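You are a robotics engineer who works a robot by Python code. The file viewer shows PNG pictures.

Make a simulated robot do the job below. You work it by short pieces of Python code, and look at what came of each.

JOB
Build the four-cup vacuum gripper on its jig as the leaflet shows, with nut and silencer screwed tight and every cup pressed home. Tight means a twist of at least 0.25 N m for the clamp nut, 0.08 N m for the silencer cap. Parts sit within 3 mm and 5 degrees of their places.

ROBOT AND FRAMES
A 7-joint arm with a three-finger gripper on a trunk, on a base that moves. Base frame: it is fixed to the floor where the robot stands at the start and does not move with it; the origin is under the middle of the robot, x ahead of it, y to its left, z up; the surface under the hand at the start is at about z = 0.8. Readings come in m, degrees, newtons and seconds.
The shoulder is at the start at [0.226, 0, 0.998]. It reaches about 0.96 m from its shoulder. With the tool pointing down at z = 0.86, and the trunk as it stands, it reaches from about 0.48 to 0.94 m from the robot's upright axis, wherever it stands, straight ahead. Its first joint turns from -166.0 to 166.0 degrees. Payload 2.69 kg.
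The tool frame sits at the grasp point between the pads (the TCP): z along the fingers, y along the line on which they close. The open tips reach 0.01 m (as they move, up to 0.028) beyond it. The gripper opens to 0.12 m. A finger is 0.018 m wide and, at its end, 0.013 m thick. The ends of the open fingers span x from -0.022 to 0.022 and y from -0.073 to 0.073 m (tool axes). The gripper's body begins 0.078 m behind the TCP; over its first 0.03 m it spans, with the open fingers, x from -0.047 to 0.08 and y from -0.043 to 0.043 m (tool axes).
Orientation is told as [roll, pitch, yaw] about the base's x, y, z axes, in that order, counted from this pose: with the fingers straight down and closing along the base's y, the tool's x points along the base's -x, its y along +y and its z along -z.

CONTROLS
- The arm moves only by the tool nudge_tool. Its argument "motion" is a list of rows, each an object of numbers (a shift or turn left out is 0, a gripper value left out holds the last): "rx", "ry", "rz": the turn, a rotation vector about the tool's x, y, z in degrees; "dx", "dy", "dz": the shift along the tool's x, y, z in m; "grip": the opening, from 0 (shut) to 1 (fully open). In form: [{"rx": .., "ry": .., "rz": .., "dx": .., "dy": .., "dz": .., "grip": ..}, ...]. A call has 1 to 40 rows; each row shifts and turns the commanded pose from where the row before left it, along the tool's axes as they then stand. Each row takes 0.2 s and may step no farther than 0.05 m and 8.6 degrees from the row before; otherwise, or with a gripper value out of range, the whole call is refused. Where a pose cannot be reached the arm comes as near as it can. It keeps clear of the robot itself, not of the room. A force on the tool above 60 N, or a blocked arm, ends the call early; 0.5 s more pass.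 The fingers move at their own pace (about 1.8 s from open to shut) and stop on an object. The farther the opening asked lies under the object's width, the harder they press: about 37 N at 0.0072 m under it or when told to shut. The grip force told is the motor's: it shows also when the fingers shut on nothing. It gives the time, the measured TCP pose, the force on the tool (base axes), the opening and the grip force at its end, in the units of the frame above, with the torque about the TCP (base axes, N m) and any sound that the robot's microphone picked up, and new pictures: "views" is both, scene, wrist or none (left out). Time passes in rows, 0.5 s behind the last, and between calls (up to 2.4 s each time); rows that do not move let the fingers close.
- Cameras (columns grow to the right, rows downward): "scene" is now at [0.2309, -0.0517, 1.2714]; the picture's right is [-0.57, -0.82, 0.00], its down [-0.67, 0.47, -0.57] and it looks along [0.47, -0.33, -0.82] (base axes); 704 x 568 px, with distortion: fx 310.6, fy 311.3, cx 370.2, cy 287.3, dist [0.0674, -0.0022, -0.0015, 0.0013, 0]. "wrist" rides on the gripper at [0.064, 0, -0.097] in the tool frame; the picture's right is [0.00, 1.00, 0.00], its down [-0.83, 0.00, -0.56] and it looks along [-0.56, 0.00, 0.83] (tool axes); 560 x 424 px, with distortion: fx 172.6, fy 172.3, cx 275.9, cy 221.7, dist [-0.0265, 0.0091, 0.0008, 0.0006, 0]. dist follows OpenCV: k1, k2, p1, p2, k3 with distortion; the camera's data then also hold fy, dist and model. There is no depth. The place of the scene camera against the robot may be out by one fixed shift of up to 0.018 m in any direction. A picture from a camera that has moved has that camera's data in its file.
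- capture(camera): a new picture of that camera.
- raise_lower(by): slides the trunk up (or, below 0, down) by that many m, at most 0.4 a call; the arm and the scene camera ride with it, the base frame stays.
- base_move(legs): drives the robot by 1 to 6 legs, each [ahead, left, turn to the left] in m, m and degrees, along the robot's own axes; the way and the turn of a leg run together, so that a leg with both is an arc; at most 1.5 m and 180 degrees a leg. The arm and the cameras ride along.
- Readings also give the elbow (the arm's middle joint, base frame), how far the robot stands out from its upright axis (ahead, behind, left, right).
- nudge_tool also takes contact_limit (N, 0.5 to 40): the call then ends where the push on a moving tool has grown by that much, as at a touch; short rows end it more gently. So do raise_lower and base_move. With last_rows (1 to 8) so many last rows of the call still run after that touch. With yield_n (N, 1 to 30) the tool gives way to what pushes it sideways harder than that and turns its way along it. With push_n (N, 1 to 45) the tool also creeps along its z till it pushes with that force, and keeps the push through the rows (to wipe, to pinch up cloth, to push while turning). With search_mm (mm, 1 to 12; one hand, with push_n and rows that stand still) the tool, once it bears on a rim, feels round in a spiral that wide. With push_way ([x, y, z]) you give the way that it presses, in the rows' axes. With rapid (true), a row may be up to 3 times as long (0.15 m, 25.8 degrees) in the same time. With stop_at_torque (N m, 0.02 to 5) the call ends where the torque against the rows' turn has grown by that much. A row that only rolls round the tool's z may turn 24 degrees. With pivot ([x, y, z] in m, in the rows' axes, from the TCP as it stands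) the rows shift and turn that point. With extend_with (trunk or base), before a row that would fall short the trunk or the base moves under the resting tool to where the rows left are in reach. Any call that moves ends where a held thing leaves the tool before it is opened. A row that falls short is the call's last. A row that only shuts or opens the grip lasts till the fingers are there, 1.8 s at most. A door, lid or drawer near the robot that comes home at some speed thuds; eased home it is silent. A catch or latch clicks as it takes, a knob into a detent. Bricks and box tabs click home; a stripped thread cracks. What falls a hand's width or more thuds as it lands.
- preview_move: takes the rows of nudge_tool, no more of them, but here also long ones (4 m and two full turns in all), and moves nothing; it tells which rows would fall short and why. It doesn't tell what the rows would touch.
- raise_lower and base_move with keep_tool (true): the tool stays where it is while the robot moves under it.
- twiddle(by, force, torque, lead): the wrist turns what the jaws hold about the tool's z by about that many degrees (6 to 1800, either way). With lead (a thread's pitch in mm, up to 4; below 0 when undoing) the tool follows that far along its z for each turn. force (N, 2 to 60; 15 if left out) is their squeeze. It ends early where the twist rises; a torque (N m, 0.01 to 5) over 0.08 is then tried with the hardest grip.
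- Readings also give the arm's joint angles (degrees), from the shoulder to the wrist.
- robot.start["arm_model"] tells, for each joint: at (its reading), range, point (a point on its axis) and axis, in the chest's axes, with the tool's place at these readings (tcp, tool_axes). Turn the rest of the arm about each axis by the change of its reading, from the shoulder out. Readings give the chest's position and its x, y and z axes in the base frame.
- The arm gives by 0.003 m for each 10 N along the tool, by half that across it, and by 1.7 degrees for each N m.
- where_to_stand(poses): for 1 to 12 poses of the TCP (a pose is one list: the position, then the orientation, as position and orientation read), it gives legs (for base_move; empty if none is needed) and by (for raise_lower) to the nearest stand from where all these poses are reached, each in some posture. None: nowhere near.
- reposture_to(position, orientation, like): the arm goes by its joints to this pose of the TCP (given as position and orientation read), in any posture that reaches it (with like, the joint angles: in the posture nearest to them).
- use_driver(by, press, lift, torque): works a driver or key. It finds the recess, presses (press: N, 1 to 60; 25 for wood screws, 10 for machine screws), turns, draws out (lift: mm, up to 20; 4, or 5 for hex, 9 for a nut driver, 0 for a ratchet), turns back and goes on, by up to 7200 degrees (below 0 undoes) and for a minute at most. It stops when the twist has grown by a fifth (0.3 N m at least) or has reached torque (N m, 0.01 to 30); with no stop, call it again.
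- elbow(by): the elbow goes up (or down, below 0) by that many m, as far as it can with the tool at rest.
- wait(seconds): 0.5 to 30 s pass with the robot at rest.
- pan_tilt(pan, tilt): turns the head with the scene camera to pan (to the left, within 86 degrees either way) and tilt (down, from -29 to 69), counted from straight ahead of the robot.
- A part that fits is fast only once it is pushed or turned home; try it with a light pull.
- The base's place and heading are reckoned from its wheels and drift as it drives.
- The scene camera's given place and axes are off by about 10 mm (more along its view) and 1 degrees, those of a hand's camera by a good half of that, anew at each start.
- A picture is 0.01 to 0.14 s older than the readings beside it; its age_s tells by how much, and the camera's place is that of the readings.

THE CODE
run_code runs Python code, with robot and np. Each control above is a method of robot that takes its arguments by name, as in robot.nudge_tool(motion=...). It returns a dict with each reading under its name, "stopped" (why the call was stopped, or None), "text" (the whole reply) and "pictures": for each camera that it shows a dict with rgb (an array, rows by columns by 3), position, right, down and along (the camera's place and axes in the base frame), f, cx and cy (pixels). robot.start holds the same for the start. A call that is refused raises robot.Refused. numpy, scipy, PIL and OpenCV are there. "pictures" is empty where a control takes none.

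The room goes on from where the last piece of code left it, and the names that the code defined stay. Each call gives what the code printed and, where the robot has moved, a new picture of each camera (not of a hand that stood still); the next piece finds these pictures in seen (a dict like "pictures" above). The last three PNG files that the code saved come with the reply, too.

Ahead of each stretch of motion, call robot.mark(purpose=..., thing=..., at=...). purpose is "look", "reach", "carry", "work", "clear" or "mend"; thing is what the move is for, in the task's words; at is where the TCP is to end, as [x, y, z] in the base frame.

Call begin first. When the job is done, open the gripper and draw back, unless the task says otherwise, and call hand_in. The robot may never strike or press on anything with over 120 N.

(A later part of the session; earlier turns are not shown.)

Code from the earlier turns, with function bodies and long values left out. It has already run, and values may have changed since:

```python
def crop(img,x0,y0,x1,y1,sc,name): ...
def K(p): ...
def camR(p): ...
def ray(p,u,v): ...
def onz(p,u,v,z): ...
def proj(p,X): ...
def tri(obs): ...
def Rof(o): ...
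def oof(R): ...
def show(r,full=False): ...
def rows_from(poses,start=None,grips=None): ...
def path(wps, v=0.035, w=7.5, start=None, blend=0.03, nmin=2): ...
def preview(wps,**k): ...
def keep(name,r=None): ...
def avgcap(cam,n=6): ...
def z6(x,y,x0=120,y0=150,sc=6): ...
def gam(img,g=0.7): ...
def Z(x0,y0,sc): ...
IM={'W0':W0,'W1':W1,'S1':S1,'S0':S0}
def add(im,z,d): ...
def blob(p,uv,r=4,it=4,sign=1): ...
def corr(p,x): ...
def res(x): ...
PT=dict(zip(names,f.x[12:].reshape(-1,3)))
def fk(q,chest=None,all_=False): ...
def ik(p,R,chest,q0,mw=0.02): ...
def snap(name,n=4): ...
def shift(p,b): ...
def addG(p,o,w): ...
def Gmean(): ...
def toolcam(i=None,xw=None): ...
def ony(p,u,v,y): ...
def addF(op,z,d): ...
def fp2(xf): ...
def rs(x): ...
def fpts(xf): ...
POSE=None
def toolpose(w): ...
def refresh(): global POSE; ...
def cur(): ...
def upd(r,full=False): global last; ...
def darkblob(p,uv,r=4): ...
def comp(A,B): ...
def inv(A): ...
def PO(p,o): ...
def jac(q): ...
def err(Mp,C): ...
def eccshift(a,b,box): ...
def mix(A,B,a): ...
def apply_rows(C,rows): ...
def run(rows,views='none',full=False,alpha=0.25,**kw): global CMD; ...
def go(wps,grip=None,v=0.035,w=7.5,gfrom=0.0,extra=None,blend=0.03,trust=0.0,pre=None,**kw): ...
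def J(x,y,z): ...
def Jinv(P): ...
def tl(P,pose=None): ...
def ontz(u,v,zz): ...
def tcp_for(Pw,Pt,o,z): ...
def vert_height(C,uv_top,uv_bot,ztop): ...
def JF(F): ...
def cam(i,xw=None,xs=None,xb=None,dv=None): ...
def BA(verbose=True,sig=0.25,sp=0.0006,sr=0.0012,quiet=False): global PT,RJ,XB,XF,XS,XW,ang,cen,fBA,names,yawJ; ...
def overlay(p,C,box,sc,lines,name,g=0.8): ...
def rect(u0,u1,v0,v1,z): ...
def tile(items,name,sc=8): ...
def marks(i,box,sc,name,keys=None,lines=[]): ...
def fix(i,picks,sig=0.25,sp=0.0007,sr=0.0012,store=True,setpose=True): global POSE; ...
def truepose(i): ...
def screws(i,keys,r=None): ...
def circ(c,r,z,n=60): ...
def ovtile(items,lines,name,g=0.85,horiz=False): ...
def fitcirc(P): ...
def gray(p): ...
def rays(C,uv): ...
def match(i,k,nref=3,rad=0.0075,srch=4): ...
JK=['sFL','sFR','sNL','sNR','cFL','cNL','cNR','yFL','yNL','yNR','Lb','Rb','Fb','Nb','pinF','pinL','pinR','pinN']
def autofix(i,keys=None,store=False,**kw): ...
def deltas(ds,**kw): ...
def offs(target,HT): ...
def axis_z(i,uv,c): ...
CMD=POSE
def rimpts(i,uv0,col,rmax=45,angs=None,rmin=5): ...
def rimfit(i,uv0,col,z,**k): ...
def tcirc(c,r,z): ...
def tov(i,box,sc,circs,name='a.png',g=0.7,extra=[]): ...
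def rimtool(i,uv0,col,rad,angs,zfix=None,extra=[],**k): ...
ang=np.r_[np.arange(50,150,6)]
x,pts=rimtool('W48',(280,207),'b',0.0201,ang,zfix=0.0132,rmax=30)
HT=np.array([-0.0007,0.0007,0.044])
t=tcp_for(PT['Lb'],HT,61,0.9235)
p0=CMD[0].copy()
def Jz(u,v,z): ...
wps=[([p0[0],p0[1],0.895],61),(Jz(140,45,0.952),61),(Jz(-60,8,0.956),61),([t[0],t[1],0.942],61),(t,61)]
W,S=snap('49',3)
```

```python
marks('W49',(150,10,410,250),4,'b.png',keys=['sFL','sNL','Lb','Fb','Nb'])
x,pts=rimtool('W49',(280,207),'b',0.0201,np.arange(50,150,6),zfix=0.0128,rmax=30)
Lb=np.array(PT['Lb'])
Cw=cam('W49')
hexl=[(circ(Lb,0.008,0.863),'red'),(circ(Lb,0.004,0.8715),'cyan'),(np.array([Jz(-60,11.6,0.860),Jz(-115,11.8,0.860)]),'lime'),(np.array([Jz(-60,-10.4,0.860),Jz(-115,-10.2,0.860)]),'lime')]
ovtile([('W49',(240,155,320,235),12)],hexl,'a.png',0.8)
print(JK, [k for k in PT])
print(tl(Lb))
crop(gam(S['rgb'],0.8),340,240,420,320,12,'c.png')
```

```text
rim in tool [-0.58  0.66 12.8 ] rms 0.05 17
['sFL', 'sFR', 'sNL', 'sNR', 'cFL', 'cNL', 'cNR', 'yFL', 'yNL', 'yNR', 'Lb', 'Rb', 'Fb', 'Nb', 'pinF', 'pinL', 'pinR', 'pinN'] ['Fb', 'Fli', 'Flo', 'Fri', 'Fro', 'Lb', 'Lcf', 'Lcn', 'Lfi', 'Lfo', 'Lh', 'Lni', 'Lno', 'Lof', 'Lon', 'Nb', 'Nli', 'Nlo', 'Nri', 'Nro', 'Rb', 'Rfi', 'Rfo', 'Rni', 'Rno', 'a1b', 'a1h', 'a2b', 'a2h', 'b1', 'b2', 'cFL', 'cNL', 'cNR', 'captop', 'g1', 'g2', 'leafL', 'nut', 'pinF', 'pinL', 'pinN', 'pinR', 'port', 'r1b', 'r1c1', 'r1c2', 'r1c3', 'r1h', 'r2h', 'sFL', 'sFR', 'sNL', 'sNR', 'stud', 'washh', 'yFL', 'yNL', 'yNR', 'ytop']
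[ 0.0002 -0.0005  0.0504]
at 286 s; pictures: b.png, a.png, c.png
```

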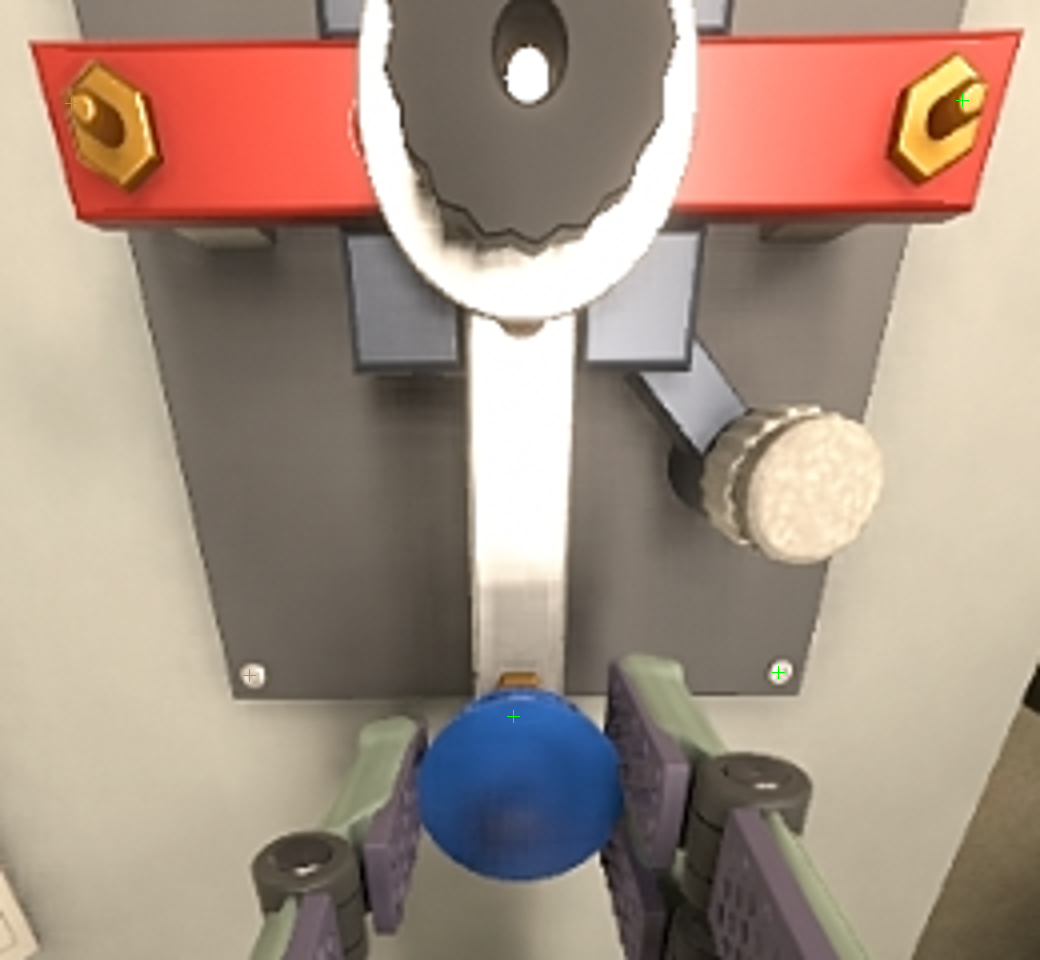

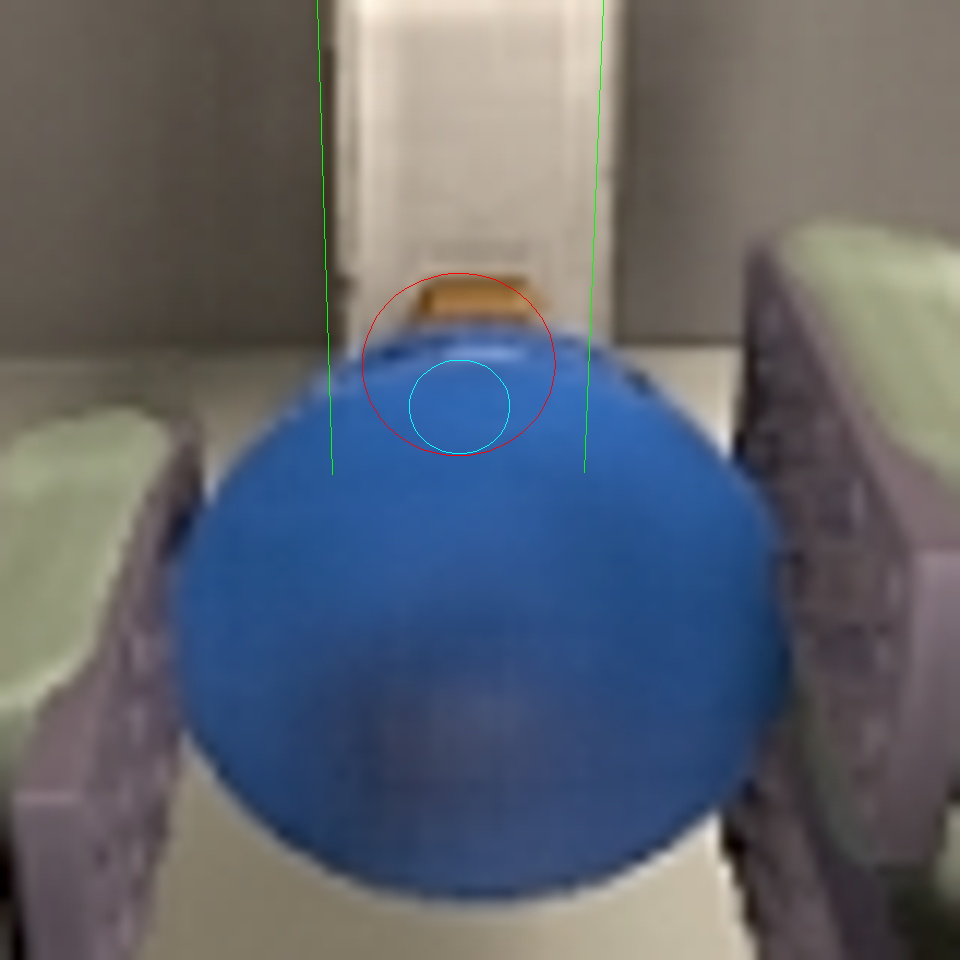

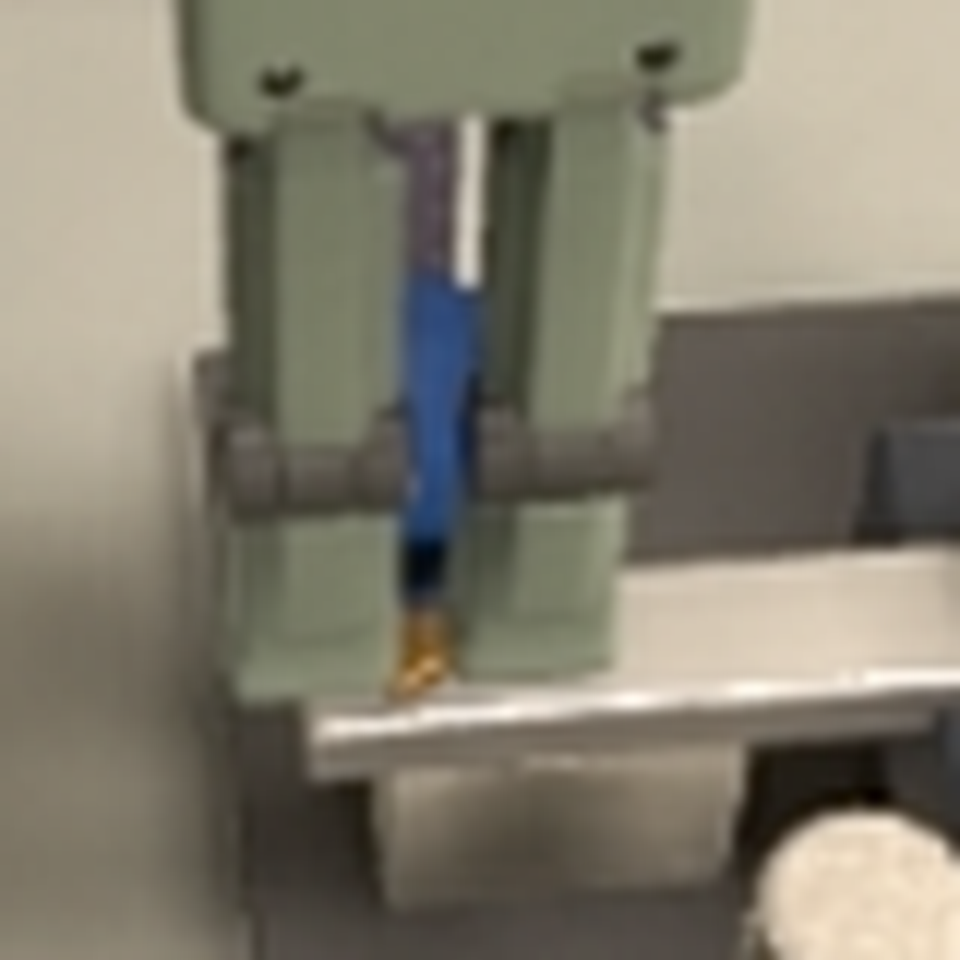

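```python
z4=Z(150,10,4)
pk={'Fb':z4(82,107),'Nb':z4(973,97),'sFL':z4(253,676),'sNL':z4(781,672)} if callable(z4) else None
print(pk)
fix('W49',pk,store=False)
print(tl(Lb))
ovtile([('W49',(240,155,320,235),12)],hexl,'a.png',0.8)
```

```text
{'Fb': (170.0, 36.25), 'Nb': (392.75, 33.75), 'sFL': (212.75, 178.5), 'sNL': (344.75, 177.5)}
fix W49 [ 1.33 -0.69  0.05] [-0.01 -0.02 -0.09] res {'Fb': [-0.1, -0.8], 'Nb': [-0.2, 0.4], 'sFL': [0.4, -0.0], 'sNL': [0.7, 0.1]}
[0.0002 0.0012 0.0505]
at 286 s; pictures: a.png
```

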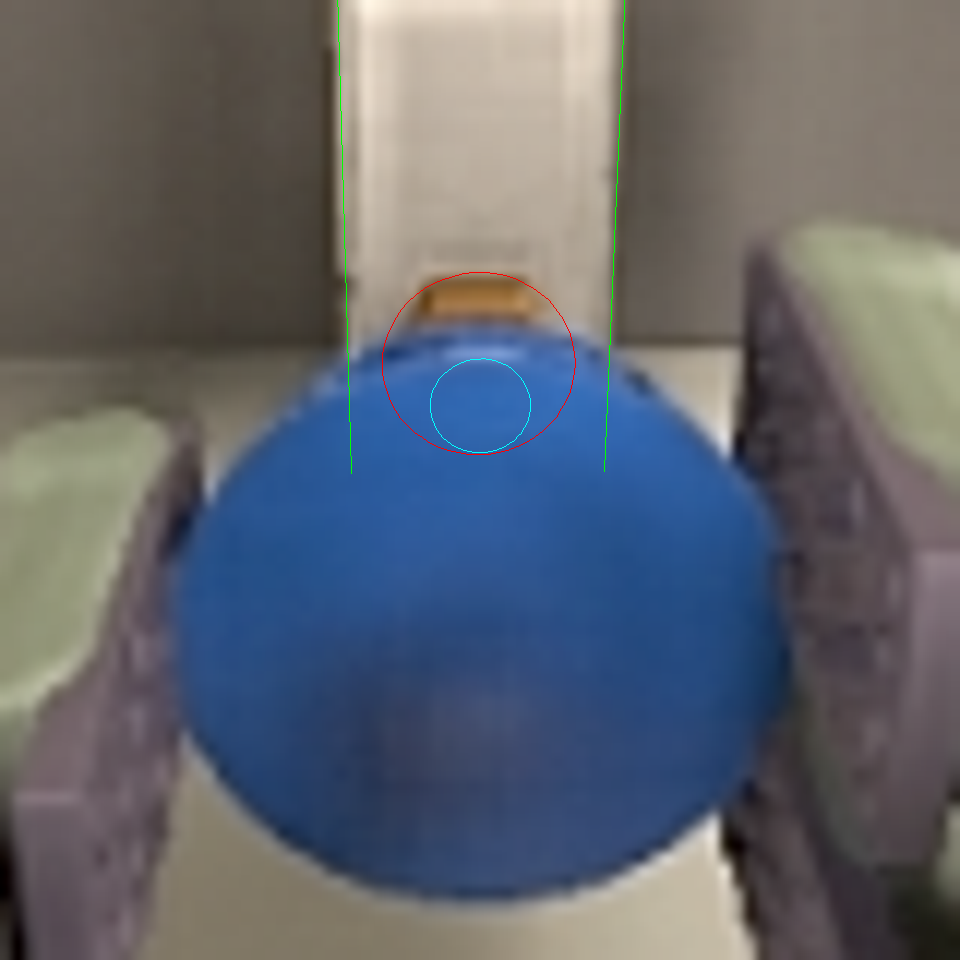

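```python
HT=np.array([-0.0005,0.0008,0.044])
e=offs(Lb,HT);print(e)
robot.mark(purpose='carry',thing='first blue cup',at=[float(Lb[0]),float(Lb[1]),0.907])
r=deltas([e+[0,0,-0.003]]+[[0,0,-0.002]]*7,contact_limit=5)
print(r['text'])
W,S=snap('50',3)
x,pts=rimtool('W50',(280,207),'b',0.0201,np.arange(50,150,6),zfix=0.0128,rmax=30)
crop(gam(W['rgb'],0.8),240,155,320,235,12,'a.png')
```

```text
[-0.0007 -0.0004  0.    ]
t 288.0 F [-0.3, 0.7, 3.0] T [-0.02, -0.01, 0.0] open 0.0376 gf 36.1 stop None q [-25.3, 102.6, 67.7, 135.4, 65.3, 96.1, 5.2]
    {"joints allow a turn about the tool's z of": [170.0, -180.0]}
   pose [ 0.4995 -0.1797  0.9069] [ 0.01  0.03 60.98]
   meas-cmd [-0.53 -0.33  0.75 -0.05  0.06  0.01]
clock: 288.0
position: [0.4998, -0.1785, 0.9072]
orientation: [-0.2, -0.2, 60.9]
ft_force: [-0.3, 0.7, 3.0]
ft_torque: [-0.02, -0.01, 0.0]
opening: 0.0376
grip_force: 36.1
joint angles: [-25.3, 102.6, 67.7, 135.4, 65.3, 96.1, 5.2]
elbow: [0.6122, 0.1604, 1.0912]
joints allow a turn about the tool's z of: [170.0, -180.0]
trunk travel left (down, up): [-0.575, 0.038]
robot x, y, heading: [0.058, 0.0404, 0.1]
stands out: [0.629, 0.306, 0.306, 0.306]
chest position: [0.1866, 0.0405, 0.9993]
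chest axes: [[1.0, -0.0002, 0.0001], [0.0002, 1.0, -0.0001], [-0.0001, 0.0001, 1.0]]
head pan, tilt: [-34.6, 55.0]
rim in tool [-1.21  0.76 12.8 ] rms 0.07 17
at 288 s; pictures: scene, wrist, a.png
```

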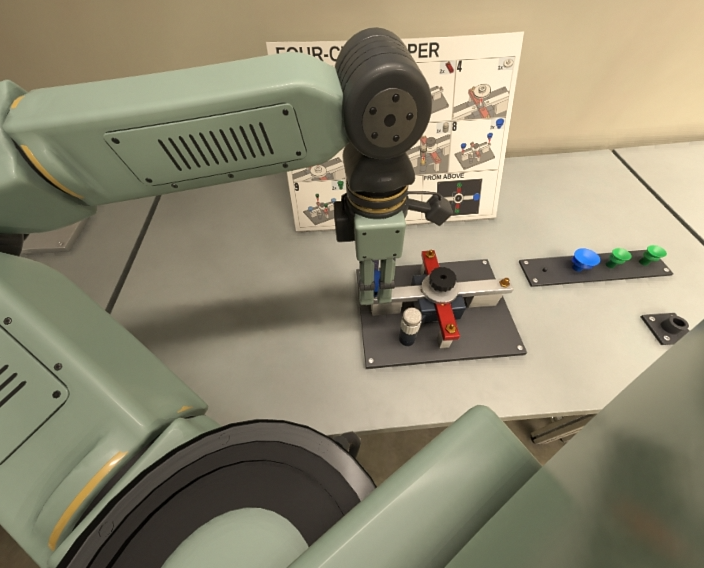

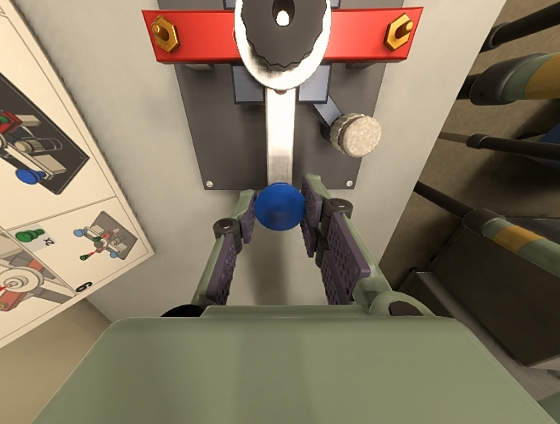

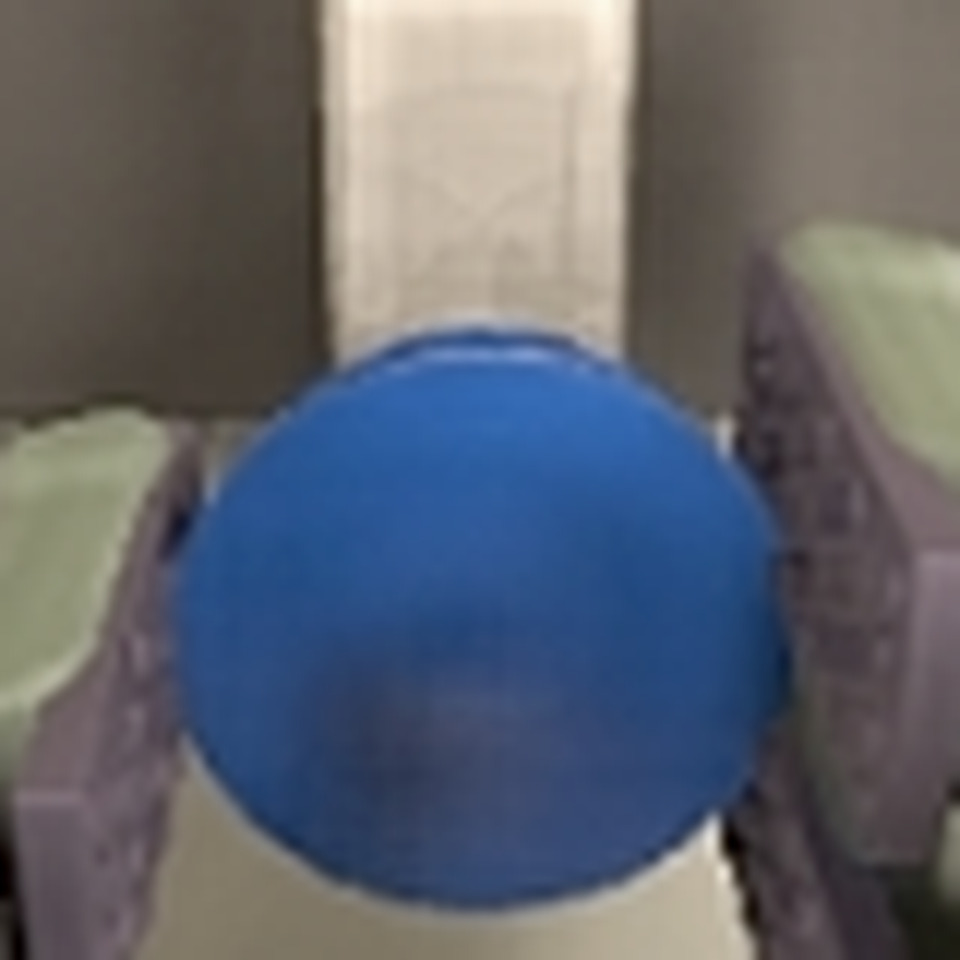

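```python
robot.mark(purpose='work',thing='first blue cup',at=[float(Lb[0]),float(Lb[1]),0.904])
r=run([{}]*8,push_n=25,full=True)
W,S=snap('51',3)
x,pts=rimtool('W51',(280,207),'b',0.0201,np.arange(50,150,6),zfix=0.0128,rmax=30)
crop(gam(W['rgb'],0.8),240,155,320,235,12,'a.png')
```

```text
clock: 290.0
position: [0.4994, -0.1775, 0.9044]
orientation: [-0.2, -0.2, 61.1]
ft_force: [1.3, 3.6, 22.9]
mean force: [1.06, 2.45, 20.06]
ft_torque: [0.04, 0.02, -0.03]
opening: 0.0373
grip_force: 35.5
joint angles: [-25.4, 102.3, 68.3, 135.7, 66.0, 95.8, 5.1]
elbow: [0.6148, 0.1606, 1.0895]
joints allow a turn about the tool's z of: [170.0, -180.0]
trunk travel left (down, up): [-0.575, 0.038]
robot x, y, heading: [0.058, 0.0404, 0.1]
stands out: [0.628, 0.306, 0.306, 0.306]
chest position: [0.1855, 0.0404, 0.9998]
chest axes: [[1.0, -0.0001, 0.001], [0.0001, 1.0, -0.0008], [-0.001, 0.0008, 1.0]]
head pan, tilt: [-34.6, 55.0]
heard: snap
   pose [ 0.4984 -0.1782  0.9044] [-0.21 -0.05 61.1 ]
rim in tool [-3.24  0.7  12.8 ] rms 0.16 17
at 290 s; pictures: scene, wrist, a.png
```

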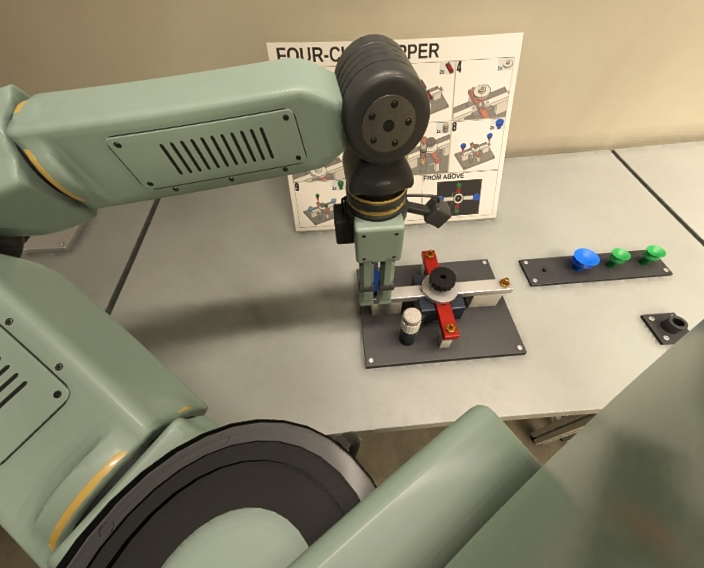

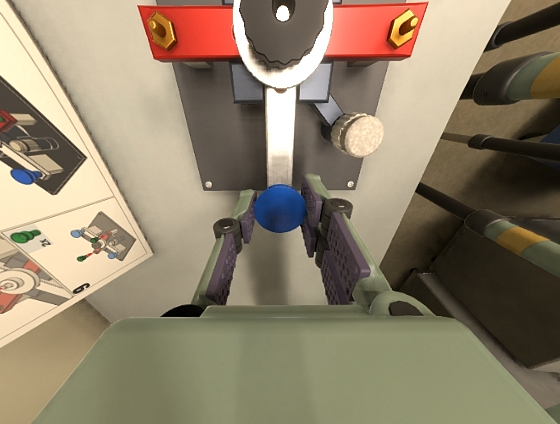

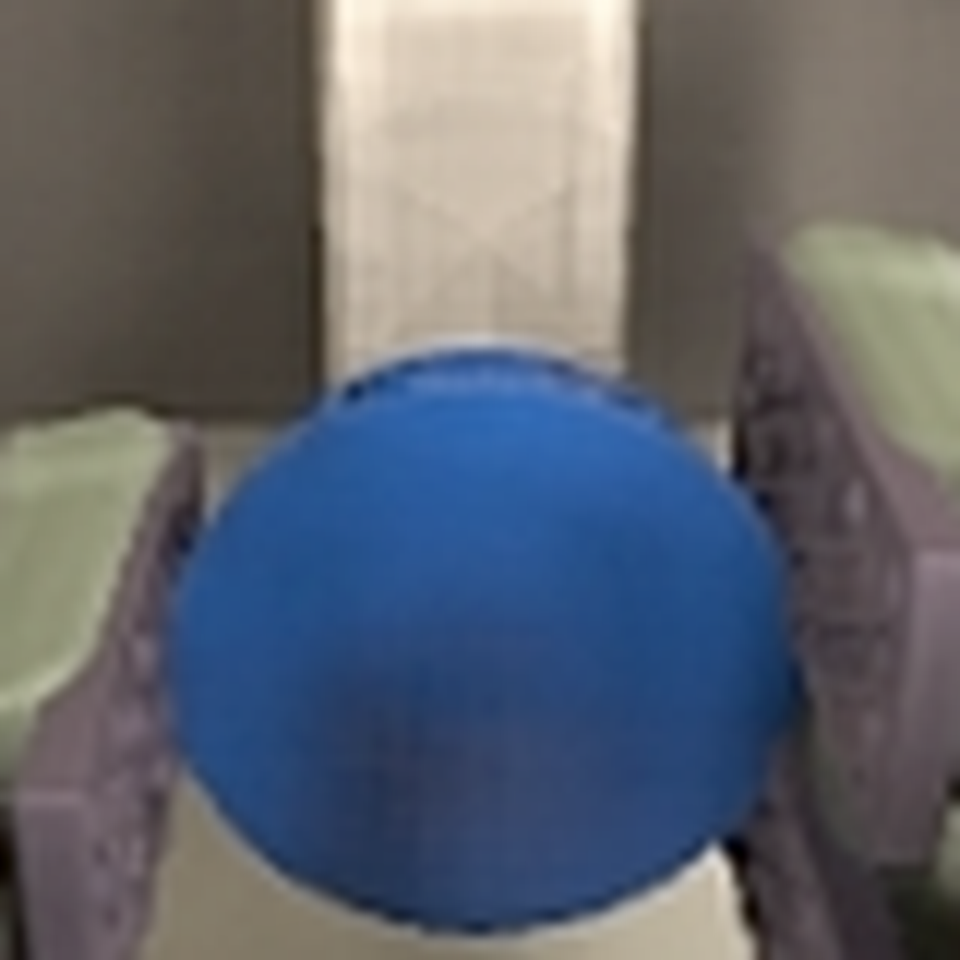

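```python
r=run([dict(dz=-0.002),dict(dz=-0.002),{},{}],full=True)
```

```text
clock: 290.9
position: [0.4994, -0.1775, 0.9043]
orientation: [-0.2, -0.2, 61.1]
ft_force: [1.9, 4.1, 11.7]
mean force: [1.44, 2.88, 11.1]
ft_torque: [-0.02, -0.02, 0.01]
opening: 0.0373
grip_force: 34.8
joint angles: [-25.5, 102.4, 68.3, 135.8, 65.9, 95.8, 5.1]
elbow: [0.6148, 0.1606, 1.0895]
joints allow a turn about the tool's z of: [170.0, -180.0]
trunk travel left (down, up): [-0.576, 0.037]
robot x, y, heading: [0.058, 0.0404, 0.1]
stands out: [0.629, 0.306, 0.306, 0.306]
chest position: [0.1859, 0.0401, 0.9996]
chest axes: [[1.0, -0.0001, 0.0004], [0.0001, 1.0, -0.0005], [-0.0004, 0.0005, 1.0]]
head pan, tilt: [-34.6, 55.0]
   pose [ 0.4984 -0.1783  0.9043] [-0.19 -0.1  61.06]
   meas-cmd [ 0.06 -0.13 -4.15  0.05 -0.   -0.04]
at 291 s; pictures: scene, wrist
```

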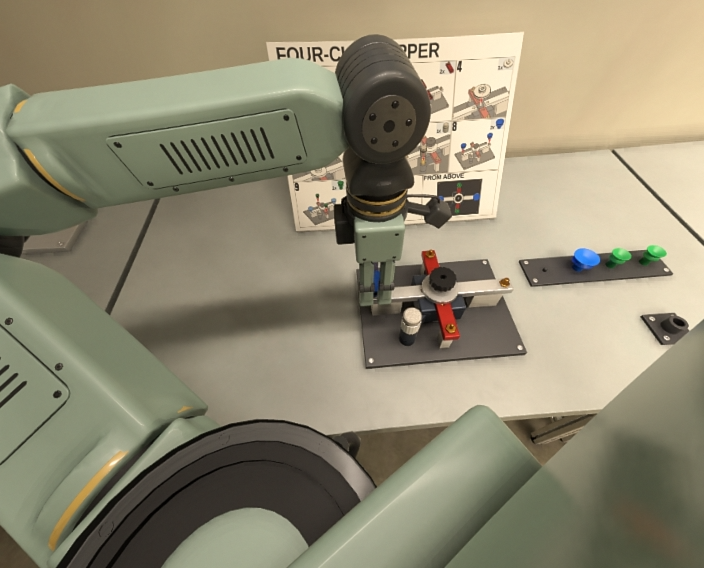

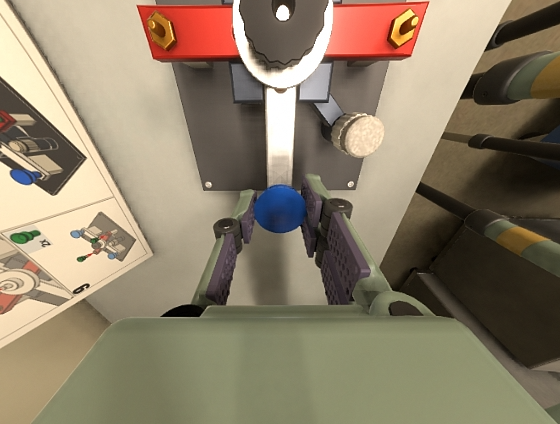

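```python
r=deltas([[0.0002,0.0004,0.003],[0,0,0.0022]],extra=[{},{}],full=True)
```

```text
clock: 291.8
position: [0.4995, -0.1775, 0.9043]
orientation: [-0.2, -0.1, 60.9]
ft_force: [-0.2, 0.3, -3.8]
mean force: [-0.09, -0.05, -3.5]
ft_torque: [-0.04, -0.05, 0.03]
opening: 0.0373
grip_force: 35.5
joint angles: [-25.6, 102.5, 68.2, 135.8, 65.8, 95.7, 5.2]
elbow: [0.6138, 0.1609, 1.0884]
joints allow a turn about the tool's z of: [170.0, -180.0]
trunk travel left (down, up): [-0.576, 0.037]
robot x, y, heading: [0.0579, 0.0404, 0.1]
stands out: [0.629, 0.306, 0.306, 0.306]
chest position: [0.186, 0.0399, 0.9975]
chest axes: [[1.0, -0.0002, -0.0001], [0.0002, 1.0, 0.0001], [0.0001, -0.0001, 1.0]]
head pan, tilt: [-34.6, 55.0]
   pose [ 0.4984 -0.1782  0.9044] [-0.14 -0.05 61.05]
   meas-cmd [-0.16 -0.43 -8.16  0.03  0.07 -0.05]
at 292 s; pictures: scene, wrist
```

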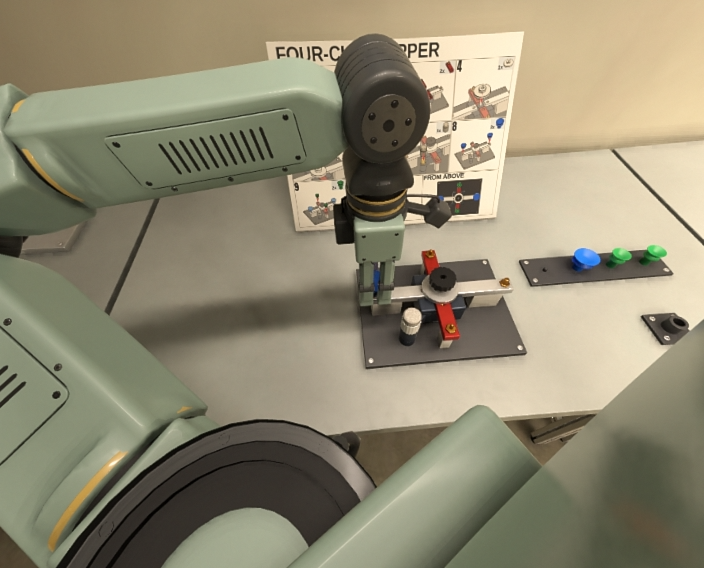

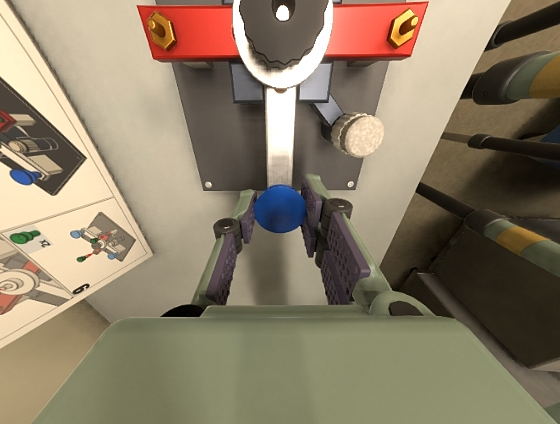

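```python
CMD=(POSE[0]+np.array([0,0,0.0011]),POSE[1])
robot.mark(purpose='clear',thing='first blue cup',at=[float(Lb[0]),float(Lb[1]),0.945])
r=run([dict(grip=0.45),dict(dz=-0.012),dict(dz=-0.02),{}])
W,S=snap('52',3)
autofix('W52')
x,pts=rimtool('W52',(278,188),'b',0.0201,np.r_[np.arange(-30,215,8)],rmax=30)
P=POSE[0]+POSE[1]@x;print(Jinv(P))
tov('W52',(240,150,320,230),12,[(x,0.0201,x[2],'red')])
crop(gam(S['rgb'],0.8),340,240,420,320,12,'c.png')
```

```text
t 293.3 F [0.4, -0.9, -0.2] T [-0.03, 0.01, 0.01] open 0.054 gf 0.1 stop None q [-25.4, 104.6, 63.7, 133.1, 61.4, 98.2, 5.9]
    {"joints allow a turn about the tool's z of": [170.0, -190.0]}
   pose [ 0.4996 -0.1783  0.9369] [-0.14 -0.   60.95]
   meas-cmd [ 1.24 -0.04 -0.65 -0.05  0.01 -0.09]
autofix: too few ['sFL', 'sNL']
rim in tool [-1.7   0.68 43.92] rms 0.08 31
[-105.2   -0.6  893. ]
at 293 s; pictures: scene, wrist, a.png, c.png
```

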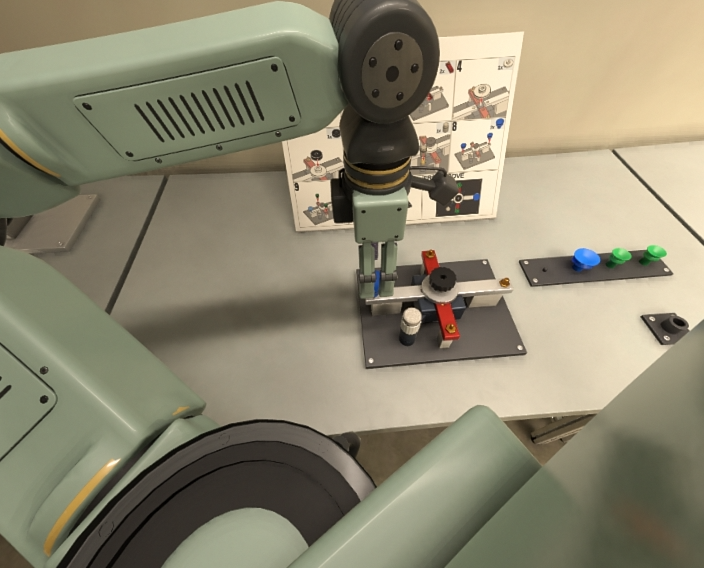

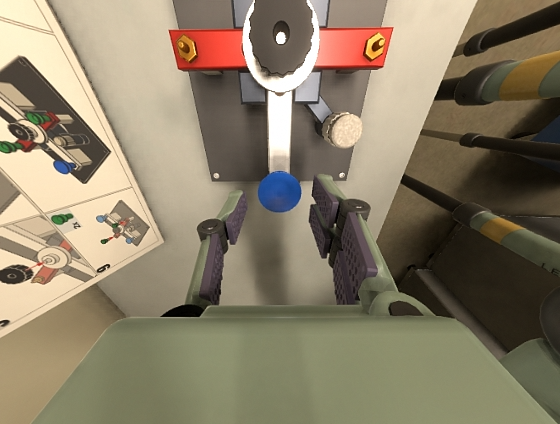

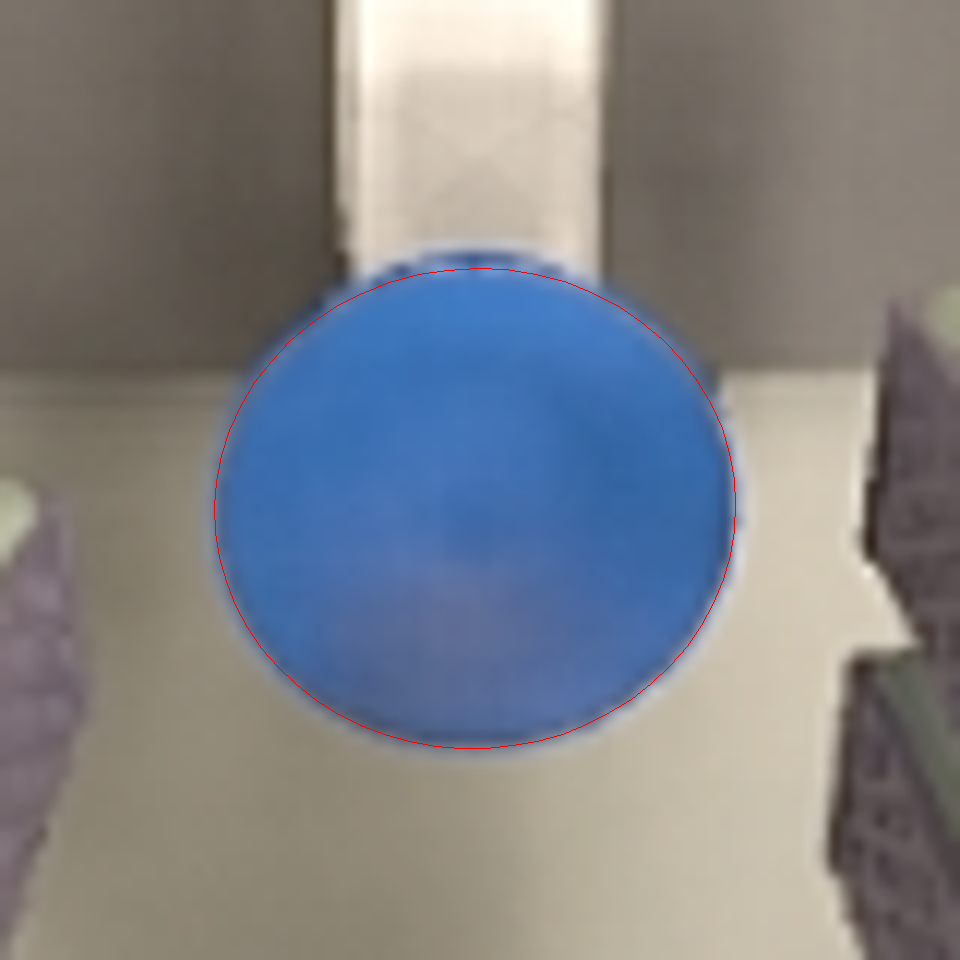

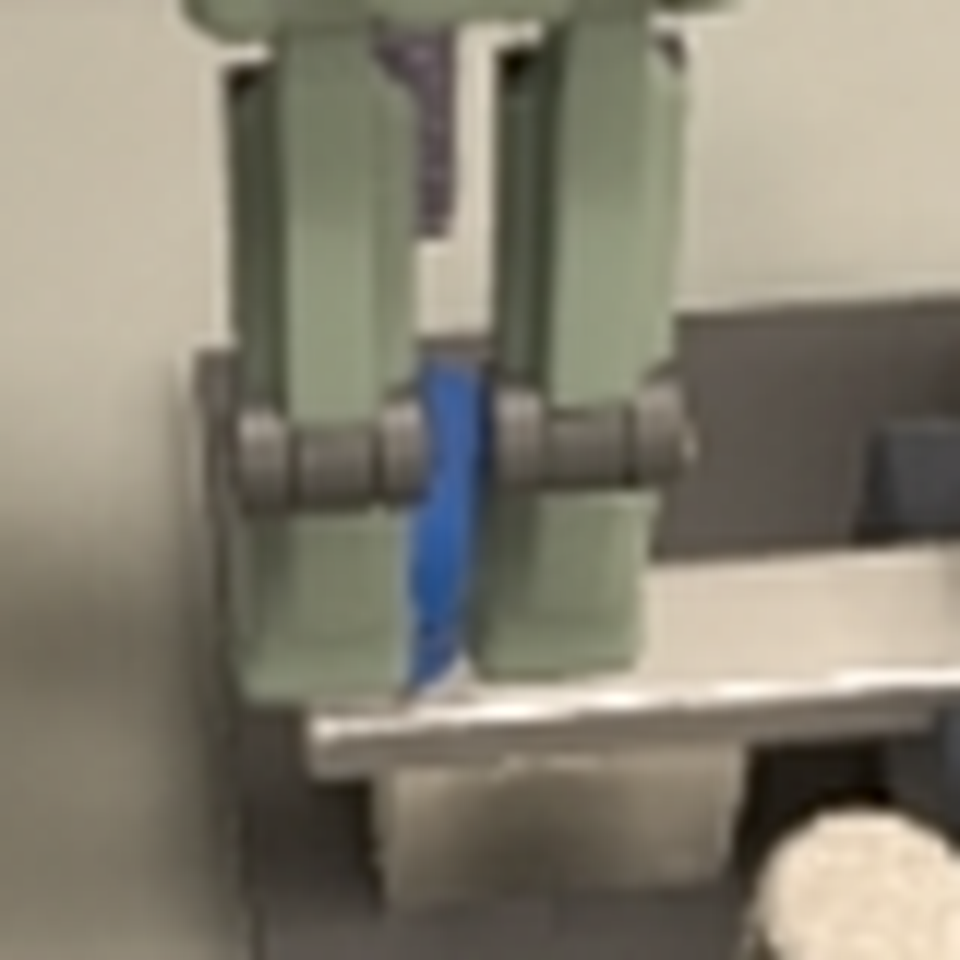

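```python
b=Jz(280,59.6,0.834);p0=CMD[0].copy()
wps=[(Jz(-60,7,0.946),61),(Jz(170,43,0.936),61),([b[0],b[1],0.897],61),([b[0],b[1],0.873],61)]
robot.mark(purpose='reach',thing='second blue cup',at=[float(b[0]),float(b[1]),0.847])
r=go(wps,v=0.04,blend=0.02,extra=[{}])
W,S=snap('53',3)
uv=proj(cam('W53'),b[None])[0];print(uv)
c1,r1=rimfit('W53',uv,'b',0.834);print(tl(c1))
uvg=proj(cam('W53'),np.array(PT['g1'])[None])[0]
cg1,rg=rimfit('W53',uvg,'g',0.834)
ovtile([('W53',(180,60,380,260),5)],[(circ(c1,r1,0.834),'red'),(circ(cg1,rg,0.834),'red')],'a.png',0.8)
```

```text
t 296.4 F [0.1, -0.1, 0.2] T [-0.01, -0.03, -0.04] open 0.054 gf 0.1 stop None q [41.4, 104.8, 91.3, 79.5, 75.1, 91.3, -1.9]
    {"joints allow a turn about the tool's z of": [170.0, -180.0]}
   pose [ 0.3678 -0.5419  0.8719] [ 0.1   0.04 61.07]
   meas-cmd [ 1.77  0.76 -1.07  0.02  0.1   0.07]
[279.7238 192.7344]
centre [ 0.3662 -0.5403] [277.9  58.7 834. ] r 20.22 rms 0.12 31 36
[-0.0006  0.002   0.0379]
centre [ 0.3369 -0.5932] [338.3  58.7 834. ] r 13.93 rms 0.06 36 36
at 296 s; pictures: scene, wrist, a.png
```

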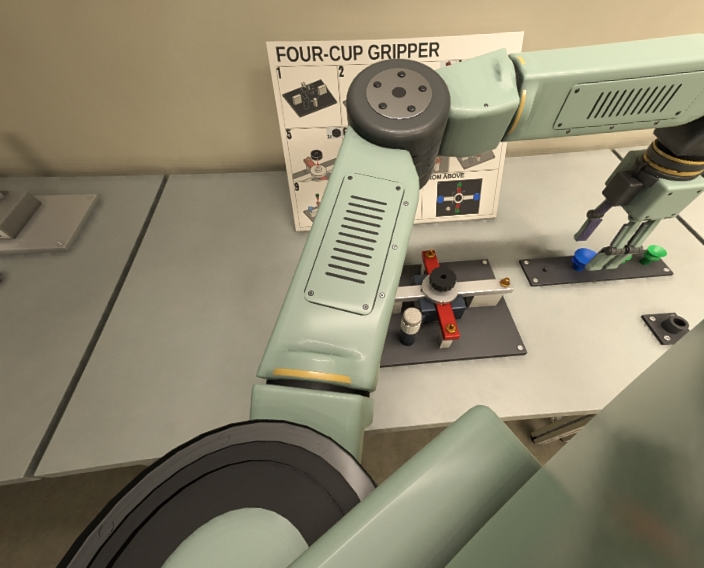

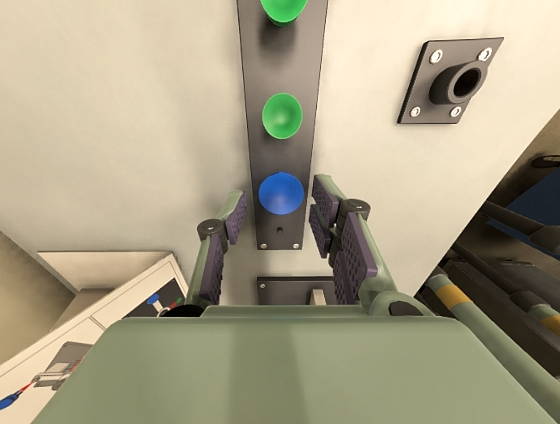

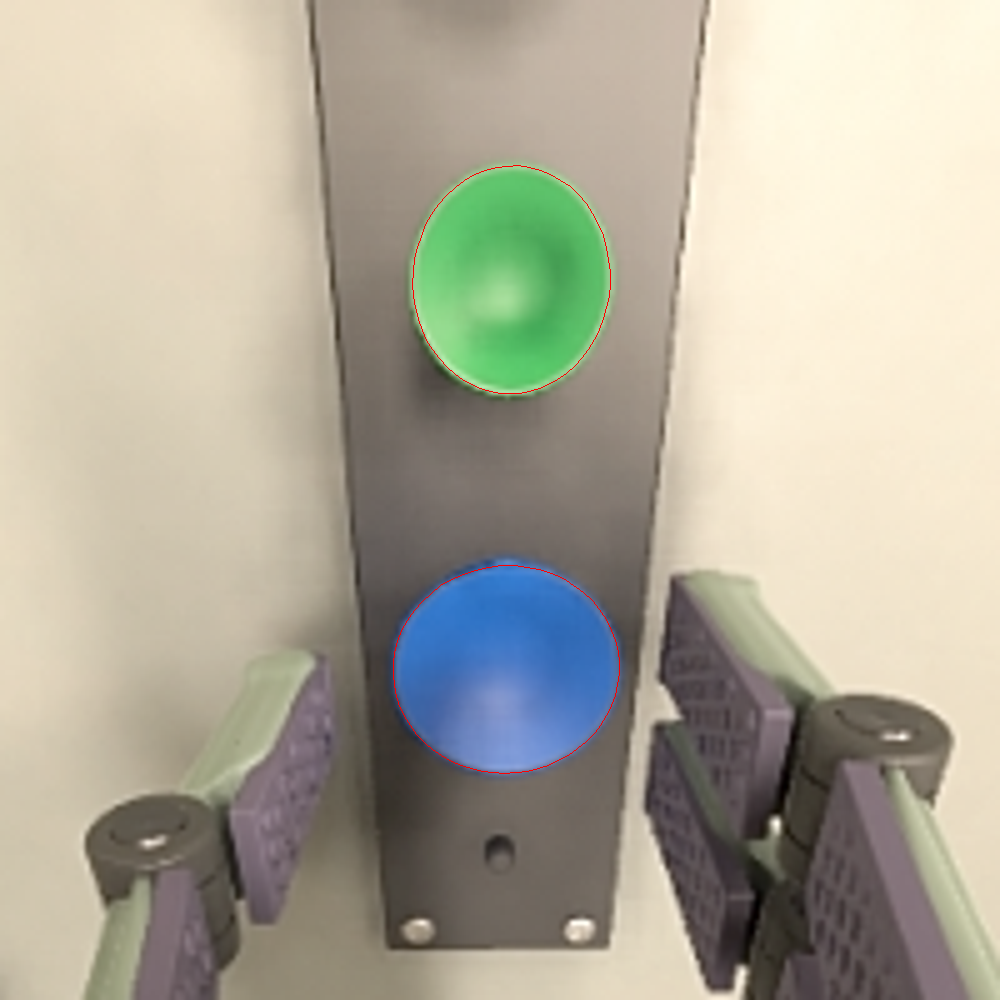

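```python
HT=np.array([0,0.0006,0.012])
e=offs(c1,HT);print(e)
r=deltas([e+[0,0,-0.005],[0,0,-0.007],[0,0,-0.007],[0,0,-0.006]],contact_limit=5)
if not r['stopped']:
    r=run([dict(grip=0.235),{}])
W,S=snap('54',3)
x,pts=rimtool('W54',(280,207),'b',0.0201,np.arange(50,150,6),zfix=POSE[0][2]-0.8345,rmax=30)
tov('W54',(240,165,320,245),12,[(x,0.0201,x[2],'red'),(x,0.0173,x[2]+0.014,'yellow')])
```

```text
[-0.001   0.0012  0.    ]
t 297.7 F [-0.2, -0.4, -0.7] T [0.0, -0.02, 0.0] open 0.054 gf 0.1 stop None q [41.0, 103.0, 92.7, 81.1, 76.6, 89.2, -2.8]
    {"joints allow a turn about the tool's z of": [170.0, -180.0]}
   pose [ 0.3664 -0.5421  0.8464] [-0.01  0.2  61.06]
   meas-cmd [ 0.96 -0.89 -1.29 -0.19  0.06  0.04]
t 298.9 F [0.0, -0.1, 0.4] T [-0.02, 0.01, 0.01] open 0.0379 gf 31.3 stop None q [41.0, 103.1, 92.7, 81.1, 76.6, 89.2, -2.8]
    {'mean force': [0.16, -0.17, 0.24], "joints allow a turn about the tool's z of": [170.0, -180.0]}
   pose [ 0.3664 -0.5421  0.8465] [-0.05  0.22 61.07]
   meas-cmd [ 0.76 -0.72 -0.88 -0.17  0.02  0.04]
rim in tool [ 0.66  0.61 12.03] rms 0.14 17
at 299 s; pictures: scene, wrist, a.png
```

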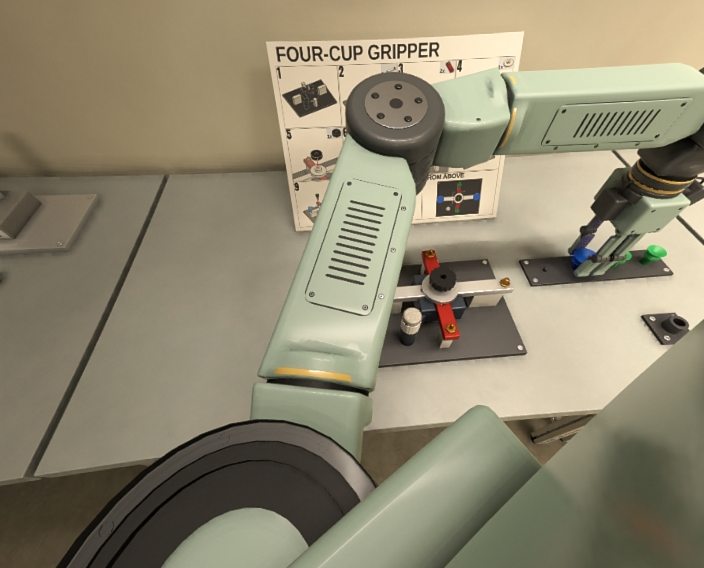

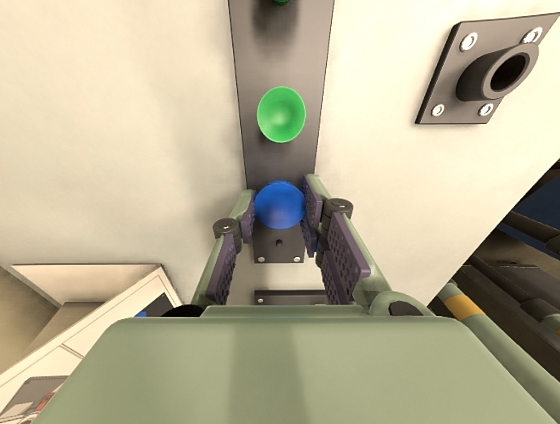

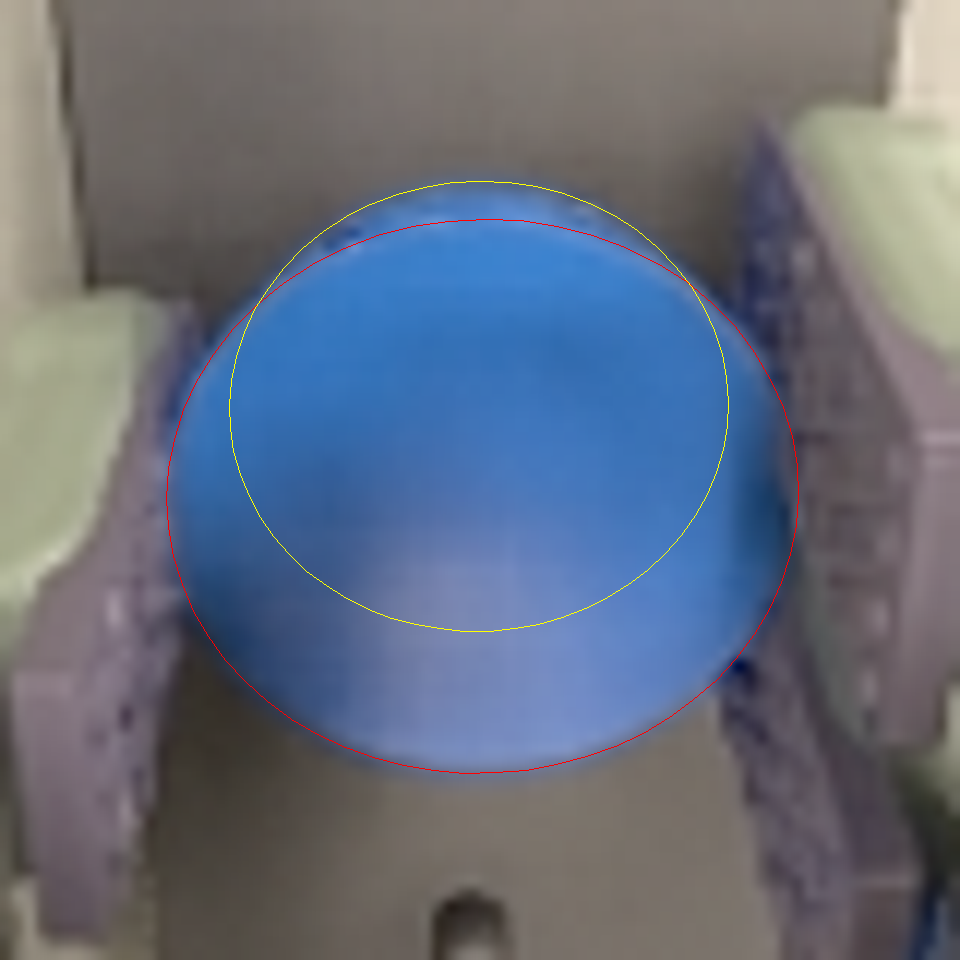

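```python
HT=np.array([0.0005,0.0006,0.0433]);Rb=np.array(PT['Rb'])
t=tcp_for(Rb,HT,61,0.923);p0=CMD[0].copy()
wps=[([p0[0],p0[1],0.890],61),(Jz(165,21,0.938),61),([t[0],t[1],0.938],61),(t,61)]
robot.mark(purpose='carry',thing='second blue cup',at=[float(t[0]),float(t[1]),0.906])
r=go(wps,v=0.04,blend=0.02,pre=[dict(dz=-0.006),dict(dz=-0.010)],extra=[{}])
W,S=snap('55',3)
autofix('W55')
x,pts=rimtool('W55',(280,207),'b',0.0201,np.arange(50,150,6),zfix=0.012,rmax=30)
print(tl(Rb))
def hexa(c,z,af=0.014,a0=0):
    ju=Jinv(c);return np.array([Jz(ju[0]+af*1e3/np.sqrt(3)*np.cos(a),ju[1]+af*1e3/np.sqrt(3)*np.sin(a),z) for a in np.radians(np.arange(7)*60+30+a0)])
hexl=[(hexa(Rb,0.860),'red'),(circ(Rb,0.004,0.8715),'cyan'),(np.array([Jz(60,11.2,0.860),Jz(115,11.2,0.860),Jz(115,-10.8,0.860),Jz(60,-10.8,0.860)]),'lime')]
ovtile([('W55',(240,155,320,235),12)],hexl,'a.png',0.8)
marks('W55',(150,110,410,320),4,'b.png',keys=['sFR','sNR','Rb','Fb','Nb','cFL','cNL'])
```

```text
t 301.3 F [0.1, -0.7, -0.1] T [-0.01, 0.01, 0.01] open 0.0379 gf 31.4 stop None q [12.3, 109.6, 77.1, 114.7, 66.5, 93.2, -10.9]
    {"joints allow a turn about the tool's z of": [190.0, -160.0]}
   pose [ 0.4018 -0.359   0.9234] [ 0.34 -0.29 61.07]
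   meas-cmd [1.62 0.57 0.4  0.41 0.16 0.07]
fix W55 [ 0.36 -1.2  -0.32] [-0.03 -0.01 -0.06] res {'sFL': [-0.0, -0.0], 'sFR': [0.1, -0.1], 'sNR': [-0.1, 0.1], 'cFL': [-0.1, -0.4], 'cNL': [0.0, 0.2]}
rim in tool [ 0.92  0.5  12.  ] rms 0.15 17
[0.0011 0.0025 0.0517]
at 301 s; pictures: scene, wrist, a.png, b.png
```

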